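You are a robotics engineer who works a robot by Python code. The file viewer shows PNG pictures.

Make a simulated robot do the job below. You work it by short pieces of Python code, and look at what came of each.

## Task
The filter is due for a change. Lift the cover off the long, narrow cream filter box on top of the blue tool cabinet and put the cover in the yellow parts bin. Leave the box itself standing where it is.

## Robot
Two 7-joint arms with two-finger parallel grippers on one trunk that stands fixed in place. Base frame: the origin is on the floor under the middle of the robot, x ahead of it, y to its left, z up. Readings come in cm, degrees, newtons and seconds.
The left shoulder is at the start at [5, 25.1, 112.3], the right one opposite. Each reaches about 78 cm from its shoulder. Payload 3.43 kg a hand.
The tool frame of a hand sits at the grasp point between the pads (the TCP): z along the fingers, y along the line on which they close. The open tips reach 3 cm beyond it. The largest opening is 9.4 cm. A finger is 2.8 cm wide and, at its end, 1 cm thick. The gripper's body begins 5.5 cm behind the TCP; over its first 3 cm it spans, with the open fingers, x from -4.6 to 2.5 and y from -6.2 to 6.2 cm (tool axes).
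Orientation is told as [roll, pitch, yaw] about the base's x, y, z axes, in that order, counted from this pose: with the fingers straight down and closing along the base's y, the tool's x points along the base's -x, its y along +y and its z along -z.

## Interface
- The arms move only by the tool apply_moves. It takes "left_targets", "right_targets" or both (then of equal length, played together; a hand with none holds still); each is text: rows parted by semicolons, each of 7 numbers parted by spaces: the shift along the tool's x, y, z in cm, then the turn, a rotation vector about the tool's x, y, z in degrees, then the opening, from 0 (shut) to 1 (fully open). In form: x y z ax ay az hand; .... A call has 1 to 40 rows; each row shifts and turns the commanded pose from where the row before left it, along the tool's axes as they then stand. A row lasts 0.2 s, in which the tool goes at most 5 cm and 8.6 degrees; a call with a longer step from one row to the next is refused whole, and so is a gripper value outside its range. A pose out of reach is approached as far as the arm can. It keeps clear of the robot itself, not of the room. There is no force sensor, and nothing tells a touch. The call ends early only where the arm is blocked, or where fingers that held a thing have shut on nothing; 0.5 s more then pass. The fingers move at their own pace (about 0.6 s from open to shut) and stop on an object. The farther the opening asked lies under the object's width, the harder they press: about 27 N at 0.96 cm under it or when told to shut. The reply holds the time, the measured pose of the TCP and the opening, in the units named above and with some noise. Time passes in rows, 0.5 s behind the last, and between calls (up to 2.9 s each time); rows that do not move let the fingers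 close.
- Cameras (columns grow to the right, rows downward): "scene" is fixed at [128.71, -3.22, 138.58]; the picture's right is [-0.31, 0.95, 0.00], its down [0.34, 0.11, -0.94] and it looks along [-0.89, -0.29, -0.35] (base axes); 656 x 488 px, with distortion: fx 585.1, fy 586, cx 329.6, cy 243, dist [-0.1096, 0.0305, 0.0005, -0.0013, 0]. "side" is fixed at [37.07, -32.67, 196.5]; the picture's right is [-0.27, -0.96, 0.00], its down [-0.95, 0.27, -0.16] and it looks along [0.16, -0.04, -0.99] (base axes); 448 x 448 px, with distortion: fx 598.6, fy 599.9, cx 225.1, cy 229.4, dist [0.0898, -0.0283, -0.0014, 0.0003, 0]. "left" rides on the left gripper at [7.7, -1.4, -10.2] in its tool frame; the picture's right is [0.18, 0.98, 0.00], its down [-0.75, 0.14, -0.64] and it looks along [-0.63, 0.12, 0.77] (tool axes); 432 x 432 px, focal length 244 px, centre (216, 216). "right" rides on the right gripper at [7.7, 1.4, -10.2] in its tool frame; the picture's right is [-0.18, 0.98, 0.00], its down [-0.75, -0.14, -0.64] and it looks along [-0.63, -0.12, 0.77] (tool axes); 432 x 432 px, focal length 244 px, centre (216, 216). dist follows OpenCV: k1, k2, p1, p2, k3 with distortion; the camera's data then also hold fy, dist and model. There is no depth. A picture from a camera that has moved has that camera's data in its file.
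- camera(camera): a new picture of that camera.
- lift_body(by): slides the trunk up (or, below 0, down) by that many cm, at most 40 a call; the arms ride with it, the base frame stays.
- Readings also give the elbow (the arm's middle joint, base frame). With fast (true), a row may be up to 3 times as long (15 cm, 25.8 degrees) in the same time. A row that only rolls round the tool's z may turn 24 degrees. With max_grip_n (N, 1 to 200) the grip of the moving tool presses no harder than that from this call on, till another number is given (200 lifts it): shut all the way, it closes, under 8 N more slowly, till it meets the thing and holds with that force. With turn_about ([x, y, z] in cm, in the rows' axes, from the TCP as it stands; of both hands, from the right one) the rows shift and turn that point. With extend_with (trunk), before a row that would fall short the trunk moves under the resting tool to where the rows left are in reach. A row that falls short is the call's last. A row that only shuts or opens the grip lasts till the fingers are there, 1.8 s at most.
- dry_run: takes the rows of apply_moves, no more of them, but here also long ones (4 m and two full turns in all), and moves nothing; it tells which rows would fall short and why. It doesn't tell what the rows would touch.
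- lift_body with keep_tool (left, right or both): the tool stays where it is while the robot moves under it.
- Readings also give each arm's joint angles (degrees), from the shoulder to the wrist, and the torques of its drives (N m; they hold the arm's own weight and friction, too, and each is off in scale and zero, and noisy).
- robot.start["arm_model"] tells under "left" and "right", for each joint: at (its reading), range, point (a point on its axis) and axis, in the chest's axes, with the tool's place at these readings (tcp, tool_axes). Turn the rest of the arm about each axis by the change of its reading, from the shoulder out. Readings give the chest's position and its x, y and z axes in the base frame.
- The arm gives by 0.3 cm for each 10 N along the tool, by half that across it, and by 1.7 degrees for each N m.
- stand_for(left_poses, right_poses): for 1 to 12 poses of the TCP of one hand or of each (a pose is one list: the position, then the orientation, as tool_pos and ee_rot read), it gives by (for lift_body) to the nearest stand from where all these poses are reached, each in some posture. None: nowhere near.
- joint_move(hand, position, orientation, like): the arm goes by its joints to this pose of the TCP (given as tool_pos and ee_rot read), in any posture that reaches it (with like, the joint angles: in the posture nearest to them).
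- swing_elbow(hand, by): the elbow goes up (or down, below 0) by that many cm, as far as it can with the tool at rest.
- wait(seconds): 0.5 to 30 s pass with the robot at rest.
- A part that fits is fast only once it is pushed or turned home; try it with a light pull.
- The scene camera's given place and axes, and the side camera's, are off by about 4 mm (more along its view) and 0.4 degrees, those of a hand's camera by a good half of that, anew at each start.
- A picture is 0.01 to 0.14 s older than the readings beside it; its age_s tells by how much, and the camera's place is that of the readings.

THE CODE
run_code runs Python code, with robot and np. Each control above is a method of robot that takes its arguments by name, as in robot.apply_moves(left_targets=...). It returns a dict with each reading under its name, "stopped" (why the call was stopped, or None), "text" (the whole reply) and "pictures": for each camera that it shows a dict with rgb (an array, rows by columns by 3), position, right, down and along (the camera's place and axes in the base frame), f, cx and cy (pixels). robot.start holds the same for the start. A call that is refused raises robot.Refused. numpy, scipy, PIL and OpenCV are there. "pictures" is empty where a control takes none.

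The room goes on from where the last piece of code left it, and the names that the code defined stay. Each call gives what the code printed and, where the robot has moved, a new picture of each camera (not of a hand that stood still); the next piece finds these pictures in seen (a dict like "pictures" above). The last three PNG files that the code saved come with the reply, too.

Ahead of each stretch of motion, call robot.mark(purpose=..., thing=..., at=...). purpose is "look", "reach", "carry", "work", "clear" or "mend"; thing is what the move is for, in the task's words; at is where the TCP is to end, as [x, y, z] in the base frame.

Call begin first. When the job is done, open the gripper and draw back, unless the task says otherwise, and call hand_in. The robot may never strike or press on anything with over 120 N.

Request:
begin()

```text
The code runs in /workdir/runs/start0.
time_s: 0.0
left_tool_pos: [27.72, -3.42, 127.68]
left_ee_rot: [0.0, 0.0, -0.1]
left_grip_width: 9.39
left_joint angles: [133.7, -1.9, -71.3, 70.8, -49.9, 115.2, -90.5]
left_joint torques: [6.27, 6.37, 4.13, -1.66, -0.08, 0.01, -0.11]
left_elbow: [25.78, 22.14, 133.27]
right_tool_pos: [29.56, -30.92, 125.04]
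right_ee_rot: [0.1, 0.0, 0.1]
right_grip_width: 9.4
right_joint angles: [-0.5, 134.2, 38.0, 100.6, -36.7, 107.4, -144.5]
right_joint torques: [6.97, 4.57, 2.6, -5.56, 0.03, 0.0, 0.03]
right_elbow: [7.02, -45.44, 134.11]
trunk travel left (down, up): [-33.8, 9.3]
chest position: [-0.08, 0.08, 112.25]
chest axes: [[1.0, 0.0, 0.0], [0.0, 1.0, 0.0], [0.0, 0.0, 1.0]]
at 0 s; pictures: scene, right, left, side
```

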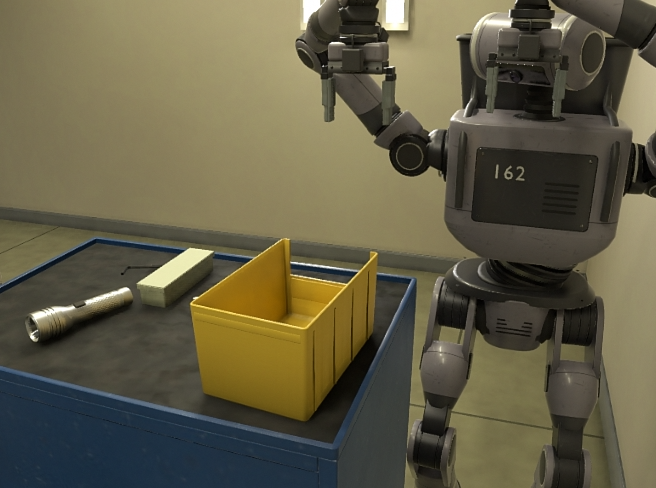

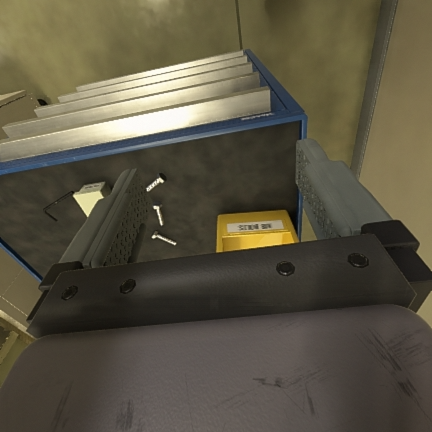

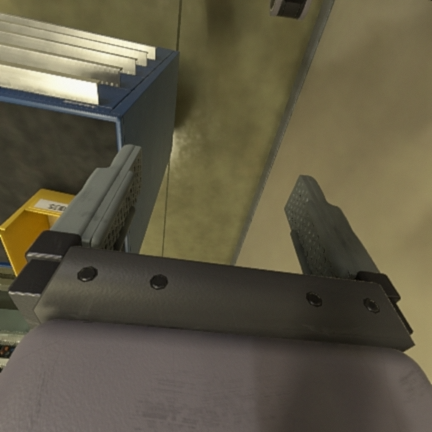

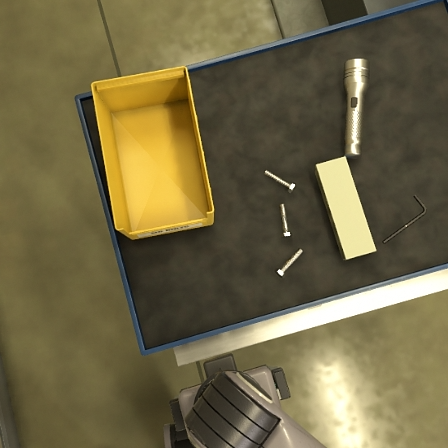

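```python
from PIL import Image
import cv2
S=robot.start
print(S.keys())
for k,p in S['pictures'].items():
    print(k,{a:(b if a!='rgb' else b.shape) for a,b in p.items()})
print(S['arm_model'])
def crop(p,box,s,name):
    im=Image.fromarray(p['rgb'] if isinstance(p,dict) else p).crop(box)
    im=im.resize((im.width*s,im.height*s),Image.BICUBIC); im.save(name)
crop(S['pictures']['scene'],(120,230,230,320),9,'a.png')
crop(S['pictures']['side'],(290,140,400,275),8,'b.png')
crop(S['pictures']['right'],(50,160,140,240),10,'c.png')
```

```text
dict_keys(['stopped', 'text', 'time_s', 'left_tool_pos', 'left_ee_rot', 'left_grip_width', 'left_joint angles', 'left_joint torques', 'left_elbow', 'right_tool_pos', 'right_ee_rot', 'right_grip_width', 'right_joint angles', 'right_joint torques', 'right_elbow', 'trunk travel left (down, up)', 'chest position', 'chest axes', 'pictures', 'arm_model'])
scene {'position': array([128.71,  -3.22, 138.58]), 'right': array([-0.3124,  0.9499,  0.    ]), 'down': array([ 0.3351,  0.1102, -0.9357]), 'along': array([-0.8889, -0.2923, -0.3527]), 'f': 585.1, 'cx': 329.6, 'cy': 243.0, 'fy': 586.0, 'dist': array([-0.1096,  0.0305,  0.0005, -0.0013,  0.    ]), 'model': 'radial', 'age_s': 0.039, 'rgb': (488, 656, 3)}
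right {'position': array([ 21.75, -29.24, 135.26]), 'right': array([0.1837, 0.9829, 0.0014]), 'down': array([ 0.7535, -0.1417,  0.642 ]), 'along': array([ 0.6313, -0.1169, -0.7667]), 'f': 244.1, 'cx': 216.0, 'cy': 216.0, 'age_s': 0.042, 'rgb': (432, 432, 3)}
left {'position': array([ 20.21,  -4.63, 137.8 ]), 'right': array([-0.1847,  0.9828,  0.0017]), 'down': array([0.7531, 0.1404, 0.6428]), 'along': array([ 0.6315,  0.12  , -0.766 ]), 'f': 244.1, 'cx': 216.0, 'cy': 216.0, 'age_s': 0.032, 'rgb': (432, 432, 3)}
side {'position': array([ 37.07, -32.67, 196.5 ]), 'right': array([-0.2737, -0.9618,  0.    ]), 'down': array([-0.9492,  0.2701, -0.1614]), 'along': array([ 0.1552, -0.0442, -0.9869]), 'f': 598.6, 'cx': 225.1, 'cy': 229.4, 'fy': 599.9, 'dist': array([ 0.0898, -0.0283, -0.0014,  0.0003,  0.    ]), 'model': 'radial', 'age_s': 0.039, 'rgb': (448, 448, 3)}
{'left': {'at': [133.73, -1.9, -71.33, 70.78, -49.86, 115.16, -90.48], 'range': [[-66.0, 170.0], [-23.0, 147.0], [-147.0, 147.0], [2.0, 144.0], [-164.0, 164.0], [-115.0, 115.0], [-172.0, 172.0]], 'point': [[5.0, 18.67, 0.0], [5.0, 25.11, 0.0], [11.45, 24.82, 6.17], [26.01, 22.24, 20.98], [27.6, 14.46, 26.06], [27.75, -3.27, 34.39], [27.75, -3.27, 28.89]], 'axis': [[0.0, -1.0, 0.0], [-0.6912, 0.0, 0.7227], [-0.7223, 0.0331, -0.6908], [0.6472, -0.3199, -0.692], [-0.0074, 0.905, -0.4253], [1.0, 0.0082, -0.0001], [0.0001, 0.0002, 1.0]], 'slides': [False, False, False, False, False, False, False], 'tcp': [27.74, -3.27, 15.39], 'tool_axes': [[-1.0, 0.0001, 0.0001], [0.0001, 1.0, -0.0002], [-0.0001, -0.0002, -1.0]]}, 'right': {'at': [-0.49, 134.19, 38.0, 100.64, -36.66, 107.35, -144.53], 'range': [[-66.0, 170.0], [-23.0, 147.0], [-147.0, 147.0], [2.0, 144.0], [-164.0, 164.0], [-115.0, 115.0], [-172.0, 172.0]], 'point': [[5.0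, -18.67, 0.0], [5.0, -25.11, 0.0], [5.05, -31.52, 6.22], [6.76, -45.6, 21.61], [14.23, -41.74, 25.89], [29.44, -30.89, 31.74], [29.44, -30.88, 26.24]], 'axis': [[0.0, -1.0, 0.0], [-1.0, 0.0, 0.0085], [0.0059, -0.7171, 0.697], [-0.6109, 0.5492, 0.5703], [0.777, 0.5542, 0.2986], [-0.5808, 0.814, 0.0005], [0.0, 0.0006, -1.0]], 'slides': [False, False, False, False, False, False, False], 'tcp': [29.44, -30.87, 12.74], 'tool_axes': [[-1.0, -0.0007, 0.0], [-0.0007, 1.0, 0.0006], [0.0, 0.0006, -1.0]]}}
at 0 s; pictures: a.png, b.png, c.png
```

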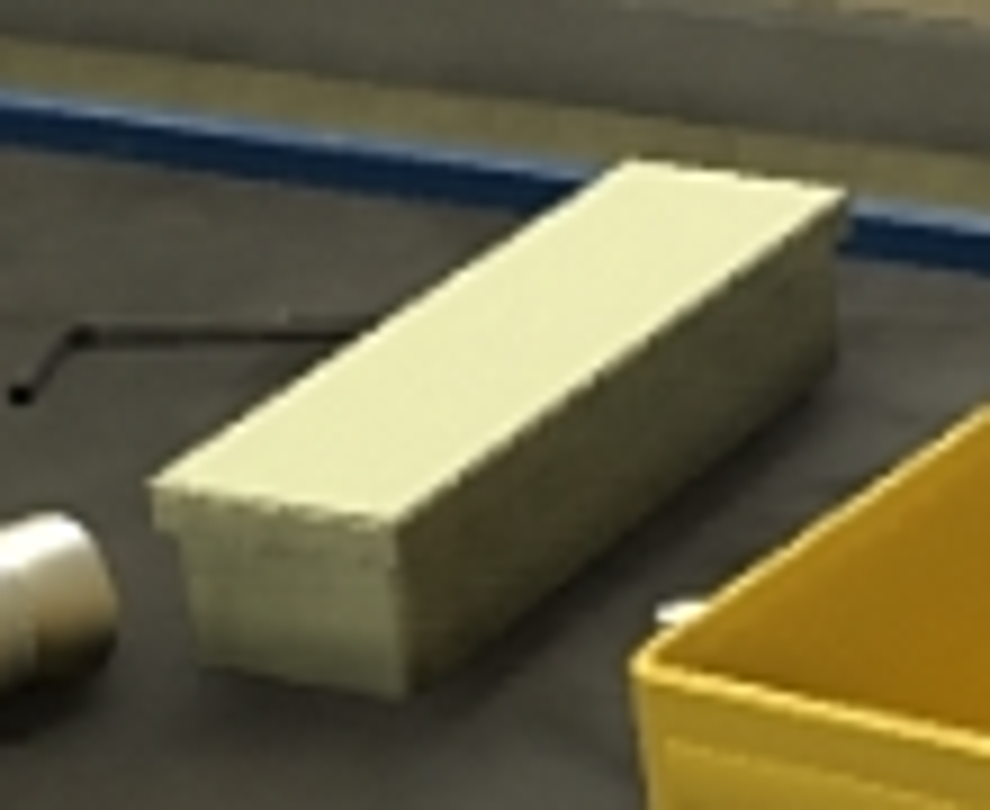

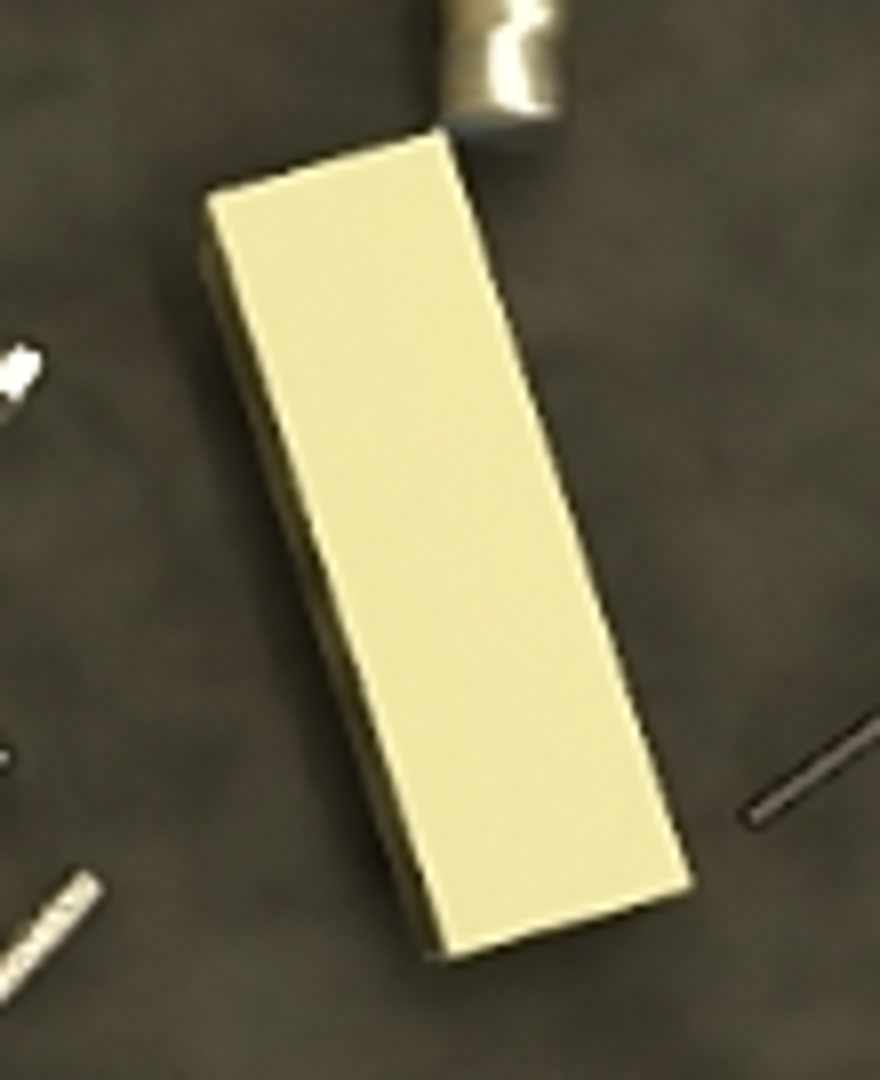

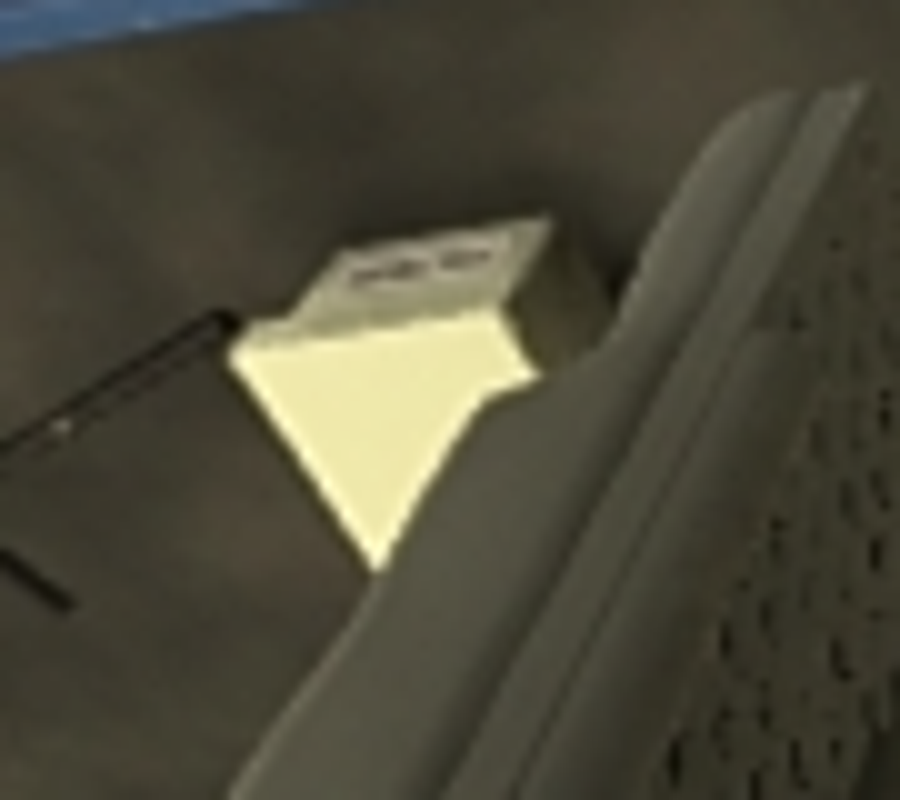

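```python
np.set_printoptions(precision=2,suppress=True)
def ray(p,uv):
    K=np.array([[p['f'],0,p['cx']],[0,p.get('fy',p['f']),p['cy']],[0,0,1]])
    d=np.array(p.get('dist',np.zeros(5)),float)
    n=cv2.undistortPoints(np.array([[uv]],float),K,d)[0,0]
    v=n[0]*p['right']+n[1]*p['down']+p['along']
    return np.array(p['position'],float),v/np.linalg.norm(v)
def proj(p,X):
    K=np.array([[p['f'],0,p['cx']],[0,p.get('fy',p['f']),p['cy']],[0,0,1]])
    d=np.array(p.get('dist',np.zeros(5)),float)
    X=np.atleast_2d(X)-p['position']
    C=np.stack([X@p['right'],X@p['down'],X@p['along']],1)
    return cv2.projectPoints(C,np.zeros(3),np.zeros(3),K,d)[0][:,0]
def tri(*obs):
    A=np.zeros((3,3));b=np.zeros(3);R=[ray(p,uv) for p,uv in obs]
    for o,v in R:
        M=np.eye(3)-np.outer(v,v);A+=M;b+=M@o
    X=np.linalg.solve(A,b)
    return X,[round(float(np.linalg.norm(np.cross(X-o,v))),2) for o,v in R]
def onz(p,uv,z):
    o,v=ray(p,uv);return o+v*(z-o[2])/v[2]
P=S['pictures'];sc=P['scene'];sd=P['side'];rc=P['right']
A=lambda x,y:(120+x/9-.5,230+y/9-.5)
B=lambda x,y:(290+x/8-.5,140+y/8-.5)
C=lambda x,y:(50+x/10-.5,160+y/10-.5)
cor=[]
for a,b in [((148,485),(443,127)),((396,524),(207,197)),((850,190),(449,959)),((628,160),(694,884))]:
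    X,e=tri((sc,A(*a)),(sd,B(*b)));print(X,e);cor.append(X)
print(tri((sc,A(850,190)),(sd,B(449,959)),(rc,C(497,308))))
print(tri((sc,A(628,160)),(sd,B(694,884)),(rc,C(228,355))))
cor=np.array(cor);print(cor.mean(0),[np.linalg.norm(cor[i]-cor[(i+1)%4]) for i in range(4)])
crop(sc,(180,225,390,430),5,'a.png')
crop(sd,(70,55,230,250),5,'b.png')
crop(rc,(200,190,310,270),8,'c.png')
```

```text
[ 58.54 -59.17 100.08] [0.33, 0.33]
[ 58.48 -54.05 100.05] [0.34, 0.34]
[ 42.07 -54.04 100.16] [0.3, 0.3]
[ 42.15 -59.16 100.24] [0.34, 0.34]
(array([ 41.85, -54.02,  99.79]), [0.27, 0.53, 0.45])
(array([ 41.91, -59.18,  99.82]), [0.3, 0.58, 0.47])
[ 50.31 -56.61 100.13] [np.float64(5.1111184279760025), np.float64(16.41141941644861), np.float64(5.11781238977249), np.float64(16.392712608177145)]
at 0 s; pictures: a.png, b.png, c.png
```

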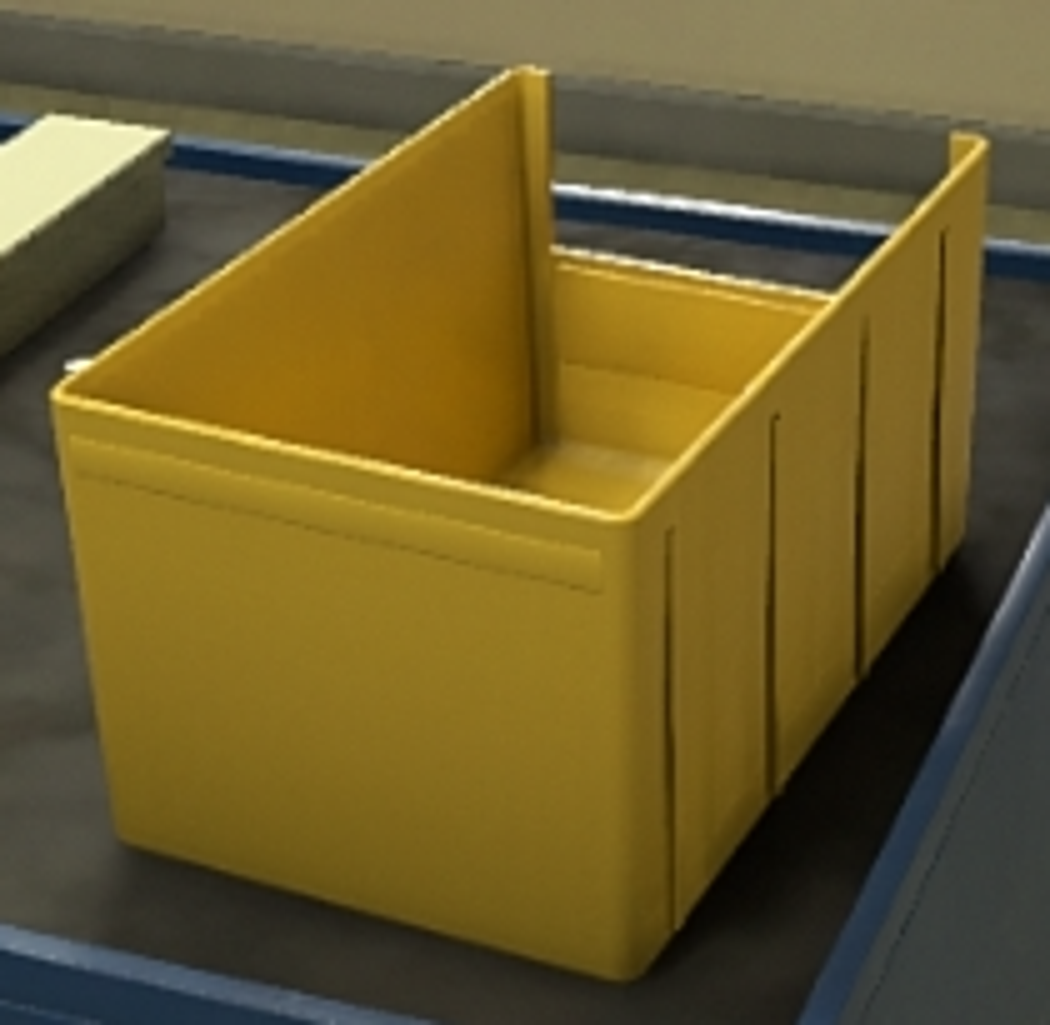

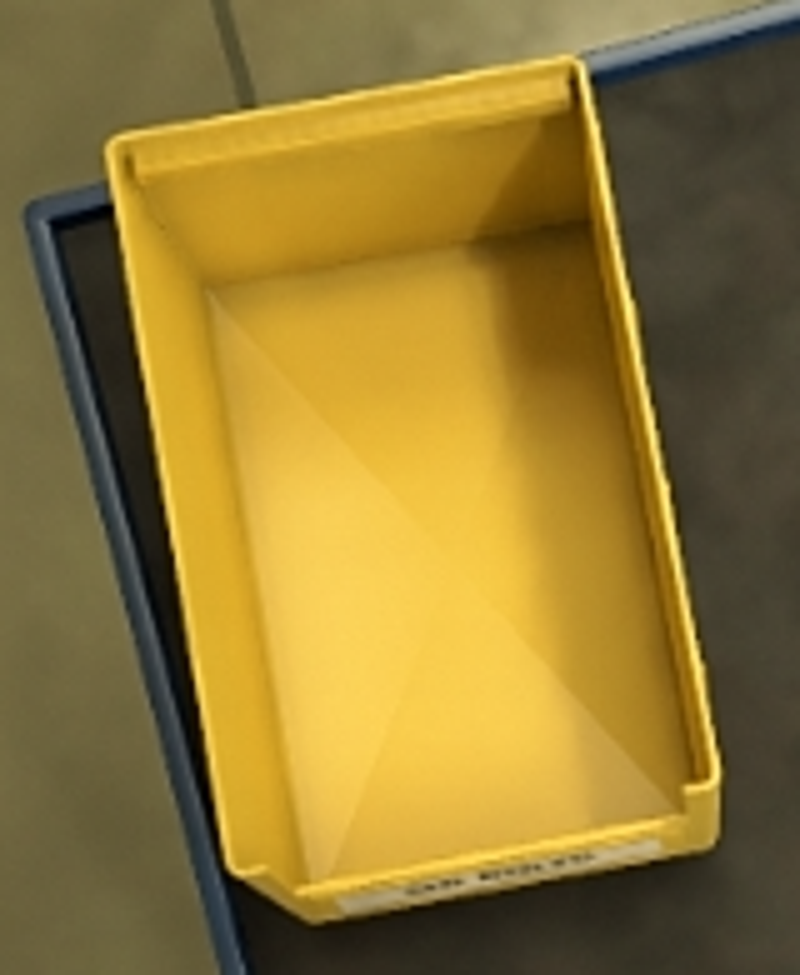

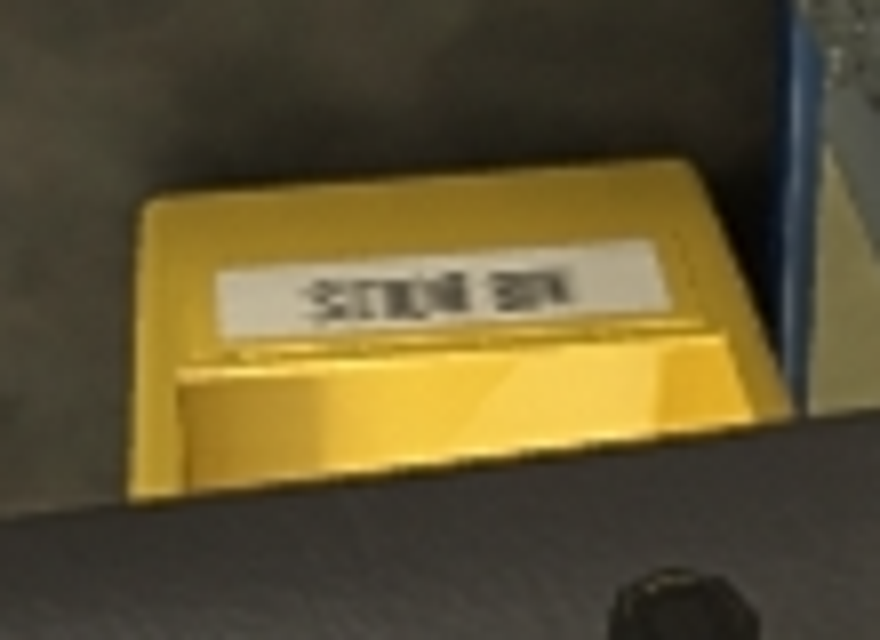

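```python
A2=lambda x,y:(180+x/5-.5,225+y/5-.5)
B2=lambda x,y:(70+x/5-.5,55+y/5-.5)
bc=[]
for a,b in [((52,392),(583,56)),((632,522),(104,138)),((988,138),(228,876)),((520,66),(721,787))]:
    X,e=tri((sc,A2(*a)),(sd,B2(*b)));print(X,e);bc.append(X)
bc=np.array(bc);print(bc.mean(0),[np.linalg.norm(bc[i]-bc[(i+1)%4]) for i in range(4)])
print('yaw',np.degrees(np.arctan2(*(bc[0]-bc[3])[1::-1])),np.degrees(np.arctan2(*(bc[1]-bc[2])[1::-1])))
def onxy(p,uv,xy):
    o,v=ray(p,uv);t=(np.array(xy)-o[:2])@v[:2]/(v[:2]@v[:2]);return o+t*v
print('bin bottom',onxy(sc,A2(630,982),bc[1][:2]),onxy(sc,A2(120,840),bc[0][:2]))
print('box top',onxy(sc,A(396,524),cor[1][:2]),'bot',onxy(sc,A(405,700),cor[1][:2]+[-.4,-.4]))
print('box top',onxy(sc,A(148,485),cor[0][:2]),'skirt',onxy(sc,A(155,528),cor[0][:2]),'bot',onxy(sc,A(200,665),cor[0][:2]+[-.4,.4]))
print('allen',tri((sc,A(20,395)),(sd,(416,196))),tri((sc,A(78,335)),(sd,(425,211))))
for b in [(207,290),(590,222),(685,815),(310,885)]: print(onz(sd,B2(*b),96.3))
for b in [(135,180),(572,104)]: print('lip',onz(sd,B2(*b),107))
print('front wall',tri((sc,A2(553,250)),(sd,B2(685,822))))
ims=[robot.camera(camera='scene')['pictures']['scene']['rgb'].astype(float) for i in range(8)]
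m=np.mean(ims,0); m=np.clip((m/255)**0.8*255*1.4,0,255).astype(np.uint8)
crop(m,(125,240,225,315),10,'a.png')
```

```text
[ 76.88 -37.49 108.73] [0.35, 0.35]
[ 78.37 -22.69 108.7 ] [0.3, 0.3]
[ 55.21 -20.71 108.85] [0.23, 0.23]
[ 53.74 -35.39 108.81] [0.32, 0.32]
[ 66.05 -29.07 108.77] [np.float64(14.865963167324855), np.float64(23.24459685452811), np.float64(14.752346048895516), np.float64(23.236472012899686)]
yaw -5.181455478735571 -4.901529536935388
bin bottom [ 78.34 -22.63  96.92] [ 76.41 -36.75  96.27]
box top [ 58.3  -53.79  99.93] bot [ 57.95 -54.28  96.27]
box top [ 58.35 -58.92  99.95] skirt [ 58.34 -58.91  99.1 ] bot [ 58.   -58.58  96.28]
allen (array([ 49.25, -69.43,  96.55]), [0.36, 0.36]) (array([ 46.41, -70.04,  96.63]), [0.32, 0.32])
[ 78.03 -23.67  96.3 ]
[ 76.82 -37.15  96.3 ]
[ 55.66 -34.67  96.3 ]
[ 56.81 -21.83  96.3 ]
lip [ 77.69 -23.37 107.  ]
lip [ 76.44 -37.15 107.  ]
front wall (array([ 54.09, -34.26, 103.17]), [0.24, 0.24])
at 0 s; pictures: a.png
```

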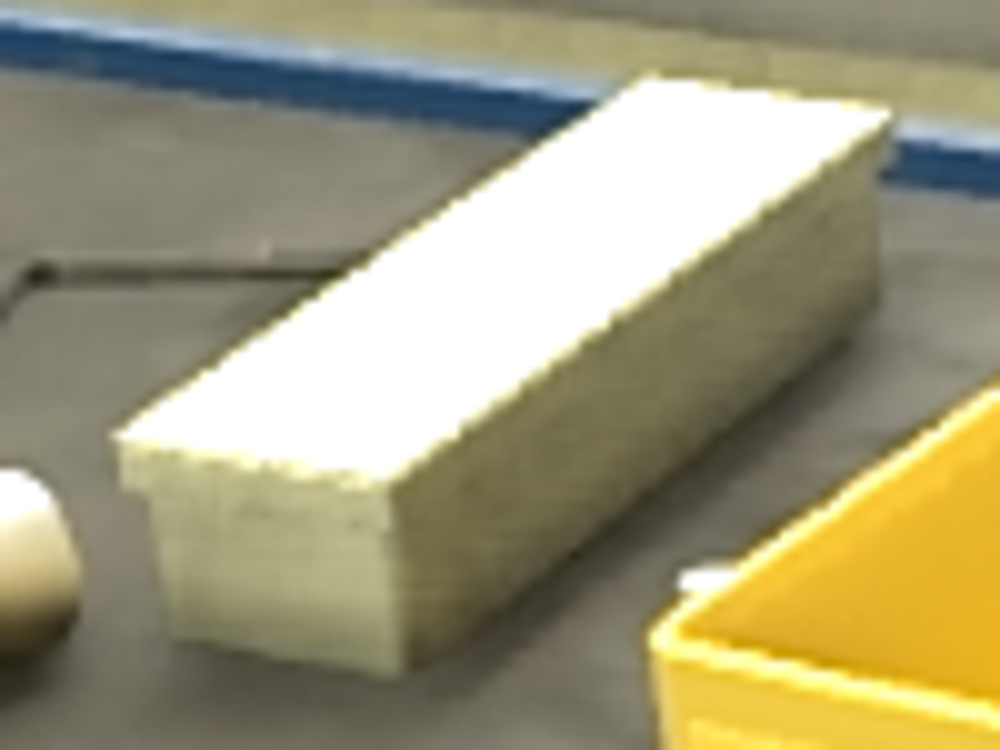

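```python
crop(m,(290,0,420,140),7,'a.png')
crop(m,(465,0,595,140),7,'b.png')
crop(sd,(150,335,310,448),6,'c.png')
for pitch in (0,-10,-15):
    for pos in ([49.5,-56.6,101.6],[49.5,-56.6,114],[64,-29,99.8],[64,-29,114],[61,-29,114]):
        r=robot.stand_for(right_poses=[pos+[0,pitch,0]])
        print(pitch,pos,r['text'])
```

```text
0 [49.5, -56.6, 101.6] by: 0.0
0 [49.5, -56.6, 114] by: None
0 [64, -29, 99.8] by: None
0 [64, -29, 114] by: None
0 [61, -29, 114] by: None
-10 [49.5, -56.6, 101.6] by: 0.0
-10 [49.5, -56.6, 114] by: 0.0
-10 [64, -29, 99.8] by: None
-10 [64, -29, 114] by: None
-10 [61, -29, 114] by: None
-15 [49.5, -56.6, 101.6] by: 0.0
-15 [49.5, -56.6, 114] by: 0.0
-15 [64, -29, 99.8] by: 0.0
-15 [64, -29, 114] by: None
-15 [61, -29, 114] by: 0.0
at 0 s; pictures: scene, side, a.png, b.png, c.png
```

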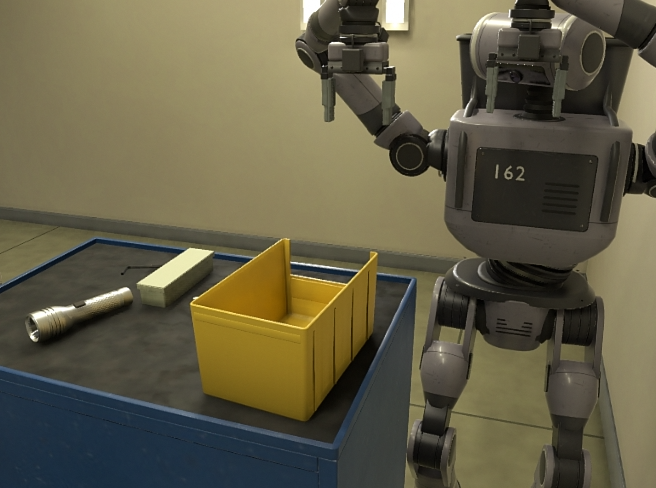

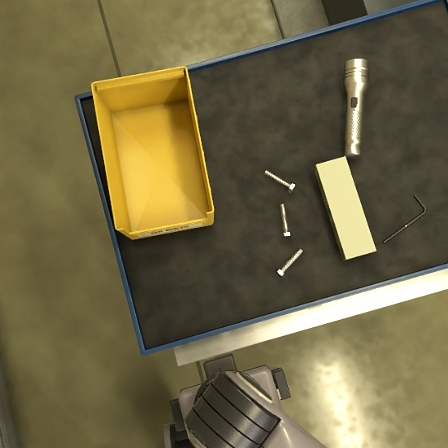

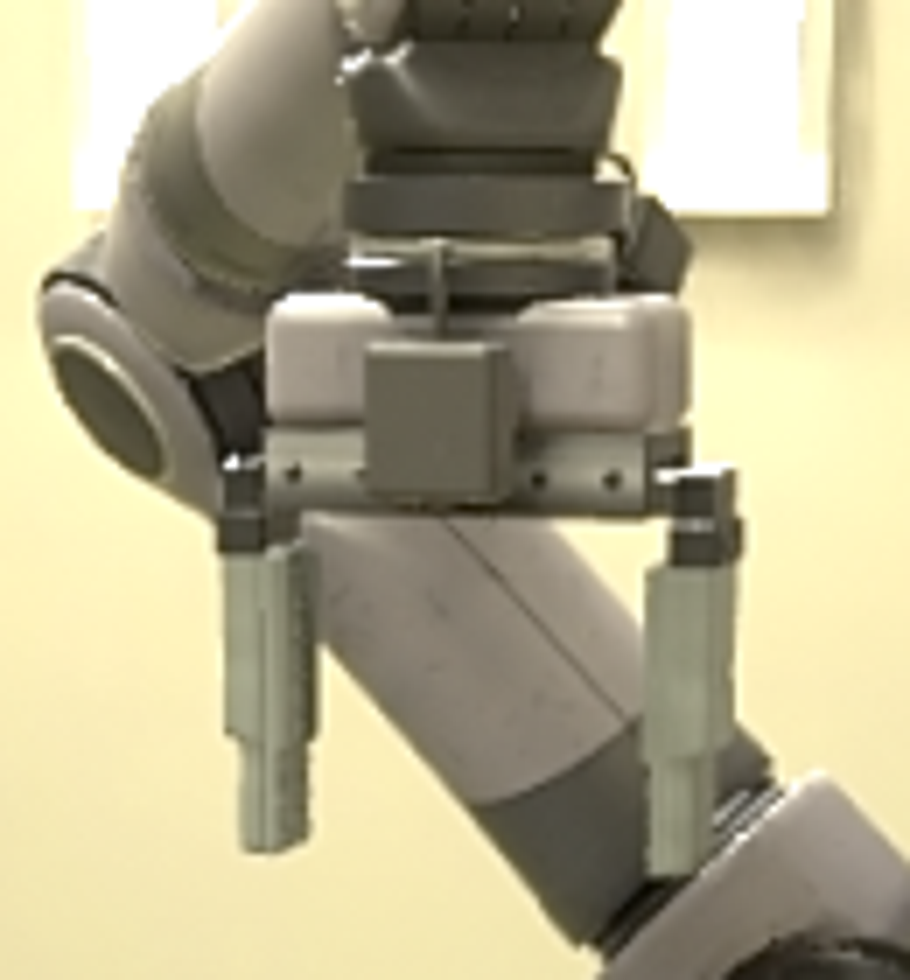

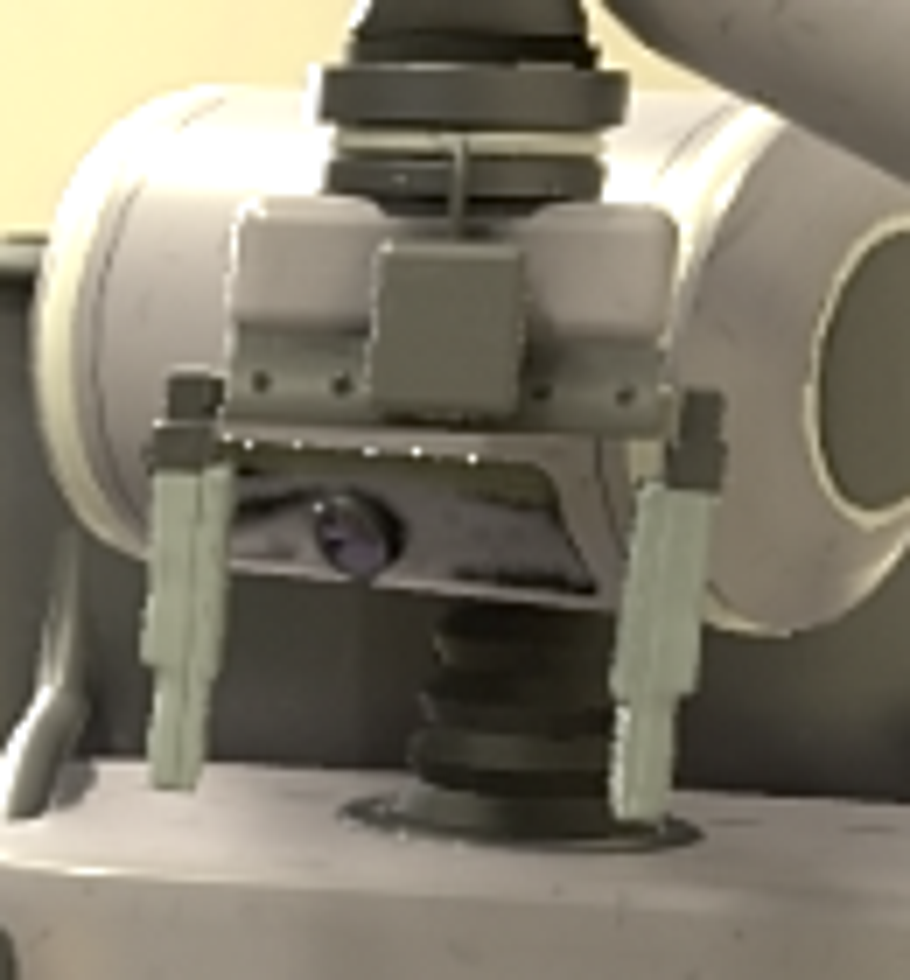

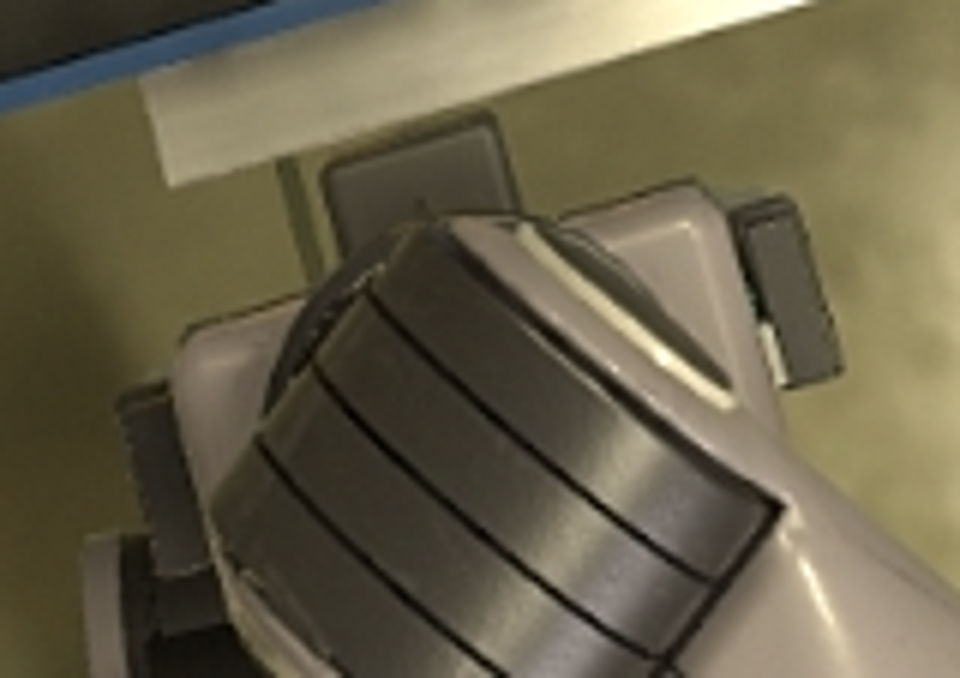

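```python
from scipy.spatial.transform import Rotation as Rot, Slerp
R0=np.diag([-1.,1,-1])
def RR(rpy): return Rot.from_euler('xyz',rpy,degrees=True).as_matrix()@R0
def rows(cur,poses):
    p,R=cur;out=[]
    for q,Q,g in poses:
        d=R.T@(q-p);w=Rot.from_matrix(R.T@Q).as_rotvec(degrees=True)
        out.append(' '.join('%.4f'%v for v in [*d,*w,g]));p,R=q,Q
    return '; '.join(out),(p,R)
def bez(ctrl,Ra,Rb,ga,gb,n,ease=True):
    from math import comb
    ctrl=np.array(ctrl,float);k=len(ctrl)-1
    t=np.linspace(0,1,400)
    c=sum(comb(k,i)*(t**i*(1-t)**(k-i))[:,None]*ctrl[i] for i in range(k+1))
    s=np.r_[0,np.cumsum(np.linalg.norm(np.diff(c,axis=0),axis=1))];s/=s[-1]
    sl=Slerp([0,1],Rot.from_matrix([Ra,Rb]));out=[]
    for i in range(1,n+1):
        u=i/n
        if ease:u=u*u*(3-2*u)
        out.append((np.array([np.interp(u,s,c[:,j]) for j in range(3)]),sl(u).as_matrix(),ga+(gb-ga)*u))
    return out
cur=(np.array([29.47,-30.88,125.03]),RR([0,0,0]))
print('floor centre',onz(sd,B2(440,557),96.6))
print('cam housing',[ (lambda o,v:o+v*(21-o[0])/v[0])(*ray(sc,(290+x/7-.5,y/7-.5))) for x,y in [(692,250),(650,198),(685,290)]])
for pt in (-15,-18,-20):
    G=RR([0,pt,0]);Bn=RR([0,pt,-5])
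    way=[([47.5,-56.6,109],G),([49.5,-56.6,101.9],G),([49.5,-56.6,108],G),([53,-48,115],G),([61,-28.7,114.5],Bn),([64.8,-29,107],Bn),([64.8,-29,99.9],Bn)]
    t,_=rows(cur,[(np.array(a,float),b,1) for a,b in way])
    print(pt,robot.dry_run(right_targets=t)['text'])
```

```text
floor centre [ 66.55 -29.    96.6 ]
cam housing [array([ 21.  , -27.52, 136.96]), array([ 21.  , -28.65, 138.23]), array([ 21.  , -27.67, 135.96])]
-15 right hand would fall short: row 1, 2, 3, 4, 5, 6, 7 (row 1: joint 7 at its end (1 is at the shoulder); short by 7.4 cm and 3.0 degrees; another posture of the arm reaches the last pose; with extend_with the robot looks for a place from which the rows are in reach)
-18 right hand would fall short: row 1, 2, 3, 4, 5, 6, 7 (row 1: joint 7 at its end (1 is at the shoulder); short by 7.2 cm and 3.0 degrees; another posture of the arm reaches the last pose; with extend_with the robot looks for a place from which the rows are in reach)
-20 right hand would fall short: row 1, 2, 3, 4, 5, 6, 7 (row 1: joint 7 at its end (1 is at the shoulder); short by 6.5 cm and 3.0 degrees; another posture of the arm reaches the last pose; with extend_with the robot looks for a place from which the rows are in reach)
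at 0 s; pictures: scene, side
```

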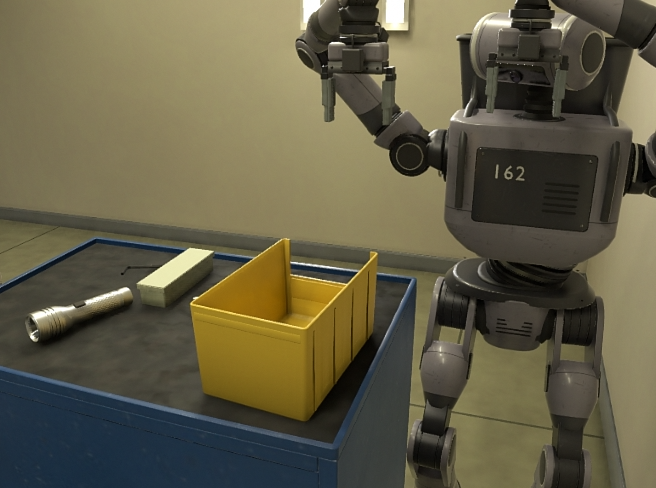

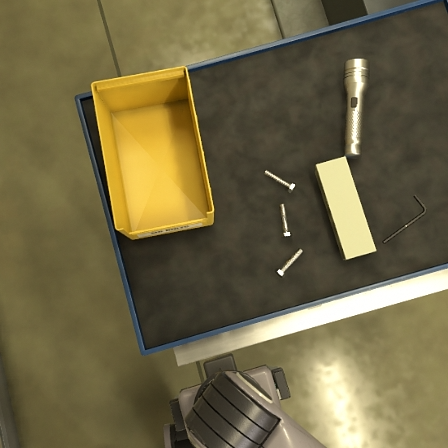

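```python
def RG(lean,yaw):  # fingers lean forward by 'lean' along heading 'yaw'; camera on the far side
    return Rot.from_euler('z',yaw,degrees=True).as_matrix()@Rot.from_euler('y',-lean,degrees=True).as_matrix()@R0@Rot.from_euler('z',180,degrees=True).as_matrix()
def approach(pre,lean,n=26):
    out=[]
    # trapezoid profile
    v=np.minimum(1,np.minimum(np.arange(1,n+1),np.arange(n,0,-1))/4);u=np.cumsum(v)/v.sum()
    c=np.array([cur[0],[41,-54,122],pre],float)
    for s in u:
        p=(1-s)**2*c[0]+2*s*(1-s)*c[1]+s*s*c[2]
        R=Rot.from_euler('y',-lean*s,degrees=True).as_matrix()@R0@Rot.from_euler('z',180*s,degrees=True).as_matrix()
        out.append((p,R,1))
    return out
for lean in (12,15,18,21):
    G=RG(lean,0);Bn=RG(lean,-5)
    way=[([49.5,-56.6,101.9],G),([49.5,-56.6,108],G),([53,-48,115],G),([61,-28.7,114.5],Bn),([65,-29,107],Bn),([65,-29,99.9],Bn),([63,-29,108],Bn),([58,-29,118],Bn)]
    t,_=rows(cur,approach([48,-56.6,108],lean)+[(np.array(a,float),b,1) for a,b in way])
    print(lean,robot.dry_run(right_targets=t)['text'])
```

```text
12 right hand would fall short: row 30, 31, 32, 33, 34 (row 30: joint 1, 2 at its end (1 is at the shoulder); short by 5.3 cm and 1.0 degrees; another posture of the arm reaches the last pose; with extend_with the robot looks for a place from which the rows are in reach)
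15 right hand would fall short: row 30, 31, 32, 33, 34 (row 30: joint 1, 2 at its end (1 is at the shoulder); short by 3.7 cm and 1.0 degrees; another posture of the arm reaches the last pose; with extend_with the robot looks for a place from which the rows are in reach)
18 right hand would fall short: row 30, 31, 32, 33, 34 (row 30: joint 1, 2 at its end (1 is at the shoulder); short by 2.2 cm and 1.0 degrees; another posture of the arm reaches the last pose; with extend_with the robot looks for a place from which the rows are in reach)
21 right hand would fall short: row 30, 31, 32, 33 (row 30: joint 1, 2 at its end (1 is at the shoulder); short by 1.0 cm and 0.0 degrees; another posture of the arm reaches the last pose; with extend_with the robot looks for a place from which the rows are in reach)
at 0 s; pictures: scene, side
```

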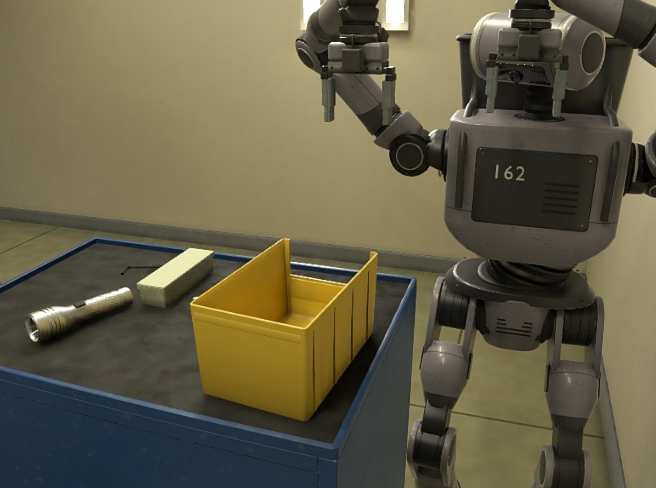

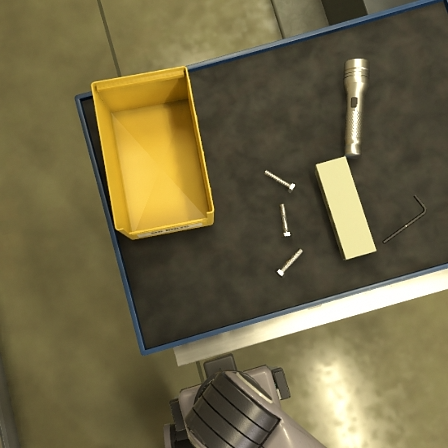

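```python
from scipy.optimize import least_squares
AM=S['arm_model']['right'];q0=np.array(AM['at']);rng=np.array(AM['range'])
CH=np.array([0,0,112.3])
def fk(q):
    R=np.eye(3);t=np.zeros(3);pts=[]
    for i in range(7):
        p=np.array(AM['point'][i]);a=np.array(AM['axis'][i]);a=a/np.linalg.norm(a)
        pts.append(R@p+t+CH)
        r=Rot.from_rotvec(a*np.radians(q[i]-q0[i])).as_matrix()
        t=R@(p-r@p)+t;R=R@r
    return R@np.array(AM['tcp'])+t+CH,R@np.array(AM['tool_axes']).T,np.array(pts)
def ik(p,Rt,seed,w=0.002):
    def f(q):
        x,R,_=fk(q);return np.r_[x-p,Rot.from_matrix(R.T@Rt).as_rotvec(degrees=True)*.5,w*(q-seed)]
    r=least_squares(f,np.clip(seed,rng[:,0]+1,rng[:,1]-1),bounds=(rng[:,0],rng[:,1]))
    return r.x,np.linalg.norm(r.fun[:6])
for lean in (18,22,25,28):
    G=RG(lean,0);Bn=RG(lean,-5)
    print('lean',lean)
    for seed in (np.array([-45,135,60,50,-20,80,0.]),np.array([90,50,-60,50,-20,70,0.])):
        q=seed
        for a,b in [([47.5,-56.6,108],G),([49.5,-56.6,101.9],G),([53,-48,115],G),([61,-28.7,114.5],Bn),([65,-29,107],Bn),([65,-29,99.9],Bn)]:
            q,e=ik(np.array(a,float),b,q);print(a,q.round(0),round(e,2),fk(q)[2][3].round(0))
        print()
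for lean in (24,26,28):
    G=RG(lean,0);Bn=RG(lean,-5)
    way=[([49.,-56.6,101.9],G),([49.,-56.6,108],G),([53,-48,114],G),([60,-28.7,114],Bn),([64.5,-29,107],Bn),([64.5,-29,99.9],Bn),([63,-29,108],Bn),([58,-29,118],Bn)]
    t,_=rows(cur,approach([47,-56.6,108],lean)+[(np.array(a,float),b,1) for a,b in way])
    print(lean,robot.dry_run(right_targets=t)['text'])
```

```text
lean 18
[47.5, -56.6, 108] [-32. 114.  34.  70. -69.  78.  -6.] 0.0 [ 13. -52. 122.]
[49.5, -56.6, 101.9] [-42. 114.  34.  69. -67.  69.  -6.] 0.0 [ 15. -52. 121.]
[53, -48, 115] [-38. 131.  40.  62. -60.  81.   1.] 0.0 [ 19. -47. 127.]
[61, -28.7, 114.5] [-66. 147.  86.  59. -87.  91.  31.] 1.21 [ 29. -40. 123.]
[65, -29, 107] [-66. 147.  69.  60. -78.  74.  30.] 2.88 [ 29. -40. 122.]
[65, -29, 99.9] [-66. 147.  56.  66. -73.  62.  32.] 3.03 [ 29. -40. 122.]

[47.5, -56.6, 108] [102.  73. -78.  70. -94.  95.  -3.] 0.0 [ 15. -53. 115.]
[49.5, -56.6, 101.9] [ 95.  73. -81.  69. -92.  85.  -3.] 0.0 [ 16. -53. 114.]
[53, -48, 115] [110.  56. -80.  62. -95. 102.   6.] 0.0 [ 22. -49. 119.]
[61, -28.7, 114.5] [108.  29. -81.  53. -97.  98.  28.] 0.0 [ 31. -38. 121.]
[65, -29, 107] [101.  25. -83.  44. -99.  88.  24.] 0.0 [ 32. -36. 118.]
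[65, -29, 99.9] [  94.   29.  -84.   51. -100.   82.   28.] 0.0 [ 32. -38. 114.]

lean 22
[47.5, -56.6, 108] [-32. 109.  38.  74. -74.  77.  -4.] 0.0 [ 12. -53. 121.]
[49.5, -56.6, 101.9] [-42. 110.  37.  73. -72.  67.  -4.] 0.0 [ 14. -53. 120.]
[53, -48, 115] [-37. 127.  43.  67. -65.  79.   4.] 0.0 [ 18. -48. 126.]
[61, -28.7, 114.5] [-66. 147.  86.  60. -89.  89.  32.] 0.23 [ 29. -40. 123.]
[65, -29, 107] [-66. 147.  68.  61. -80.  72.  32.] 1.92 [ 29. -40. 122.]
[65, -29, 99.9] [-66. 147.  55.  67. -76.  59.  35.] 2.15 [ 29. -40. 122.]

[47.5, -56.6, 108] [ 99.  76. -75.  74. -94.  92.  -2.] 0.0 [ 14. -53. 114.]
[49.5, -56.6, 101.9] [ 92.  75. -78.  73. -93.  81.  -2.] 0.0 [ 14. -53. 113.]
[53, -48, 115] [108.  59. -77.  67. -96.  99.   7.] 0.0 [ 21. -50. 118.]
[61, -28.7, 114.5] [ 107.   32.  -79.   59. -100.   96.   31.] 0.0 [ 30. -39. 120.]
[65, -29, 107] [  99.   29.  -81.   52. -102.   86.   28.] 0.0 [ 32. -38. 117.]
[65, -29, 99.9] [  92.   32.  -83.   58. -104.   79.   31.] 0.0 [ 31. -39. 114.]

lean 25
[47.5, -56.6, 108] [-33. 106.  43.  77. -78.  76.  -3.] 0.0 [ 11. -53. 119.]
[49.5, -56.6, 101.9] [-42. 107.  41.  76. -76.  65.  -3.] 0.0 [ 13. -53. 119.]
[53, -48, 115] [-37. 124.  46.  70. -69.  77.   6.] 0.0 [ 17. -49. 126.]
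[61, -28.7, 114.5] [-58. 147.  70.  64. -79.  80.  33.] 0.0 [ 27. -40. 126.]
[65, -29, 107] [-66. 147.  68.  62. -82.  70.  33.] 1.21 [ 29. -40. 122.]
[65, -29, 99.9] [-66. 147.  55.  68. -78.  57.  37.] 1.51 [ 29. -40. 122.]

[47.5, -56.6, 108] [ 97.  78. -73.  77. -94.  89.  -2.] 0.0 [ 13. -54. 114.]
[49.5, -56.6, 101.9] [ 90.  77. -76.  76. -93.  78.  -2.] 0.0 [ 13. -54. 113.]
[53, -48, 115] [107.  61. -74.  70. -97.  96.   8.] 0.0 [ 20. -50. 117.]
[61, -28.7, 114.5] [ 106.   34.  -78.   64. -102.   94.   33.] 0.0 [ 30. -40. 120.]
[65, -29, 107] [  98.   31.  -80.   57. -105.   84.   30.] 0.0 [ 31. -39. 116.]
[65, -29, 99.9] [  91.   34.  -82.   62. -107.   77.   34.] 0.0 [ 31. -40. 113.]

lean 28
[47.5, -56.6, 108] [-35. 103.  47.  79. -81.  75.  -2.] 0.0 [ 11. -54. 118.]
[49.5, -56.6, 101.9] [-44. 104.  44.  78. -79.  64.  -2.] 0.0 [ 12. -54. 117.]
[53, -48, 115] [-38. 121.  50.  74. -72.  75.   8.] 0.0 [ 16. -50. 125.]
[61, -28.7, 114.5] [-52. 147.  61.  68. -75.  72.  35.] 0.0 [ 26. -40. 127.]
[65, -29, 107] [-66. 147.  68.  63. -84.  67.  35.] 0.53 [ 29. -40. 122.]
[65, -29, 99.9] [-66. 147.  54.  69. -81.  54.  39.] 0.91 [ 29. -40. 122.]

[47.5, -56.6, 108] [ 95.  80. -71.  79. -93.  85.  -1.] 0.0 [ 12. -54. 114.]
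[49.5, -56.6, 101.9] [ 88.  79. -75.  78. -92.  75.  -1.] 0.0 [ 12. -54. 113.]
[53, -48, 115] [105.  63. -73.  74. -97.  94.   9.] 0.0 [ 20. -51. 117.]
[61, -28.7, 114.5] [ 105.   36.  -77.   68. -104.   92.   35.] 0.0 [ 29. -41. 119.]
[65, -29, 107] [  97.   33.  -79.   61. -107.   82.   32.] 0.0 [ 31. -40. 116.]
[65, -29, 99.9] [  90.   35.  -81.   66. -110.   75.   36.] 0.0 [ 30. -41. 113.]

24 right hand would fall short: row 31, 32, 33 (row 31: joint 1, 2 at its end (1 is at the shoulder); short by 3.1 cm and 0.0 degrees; another posture of the arm reaches the last pose; with extend_with the robot looks for a place from which the rows are in reach)
26 right hand would fall short: row 31, 32 (row 31: joint 1, 2 at its end (1 is at the shoulder); short by 1.5 cm and 0.0 degrees; another posture of the arm reaches the last pose; with extend_with the robot looks for a place from which the rows are in reach)
28 right hand would fall short: row 32 (row 32: joint 1, 2 at its end (1 is at the shoulder); short by 2.5 cm and 0.0 degrees; another posture of the arm reaches the last pose; with extend_with the robot looks for a place from which the rows are in reach)
at 0 s; pictures: scene, side
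```

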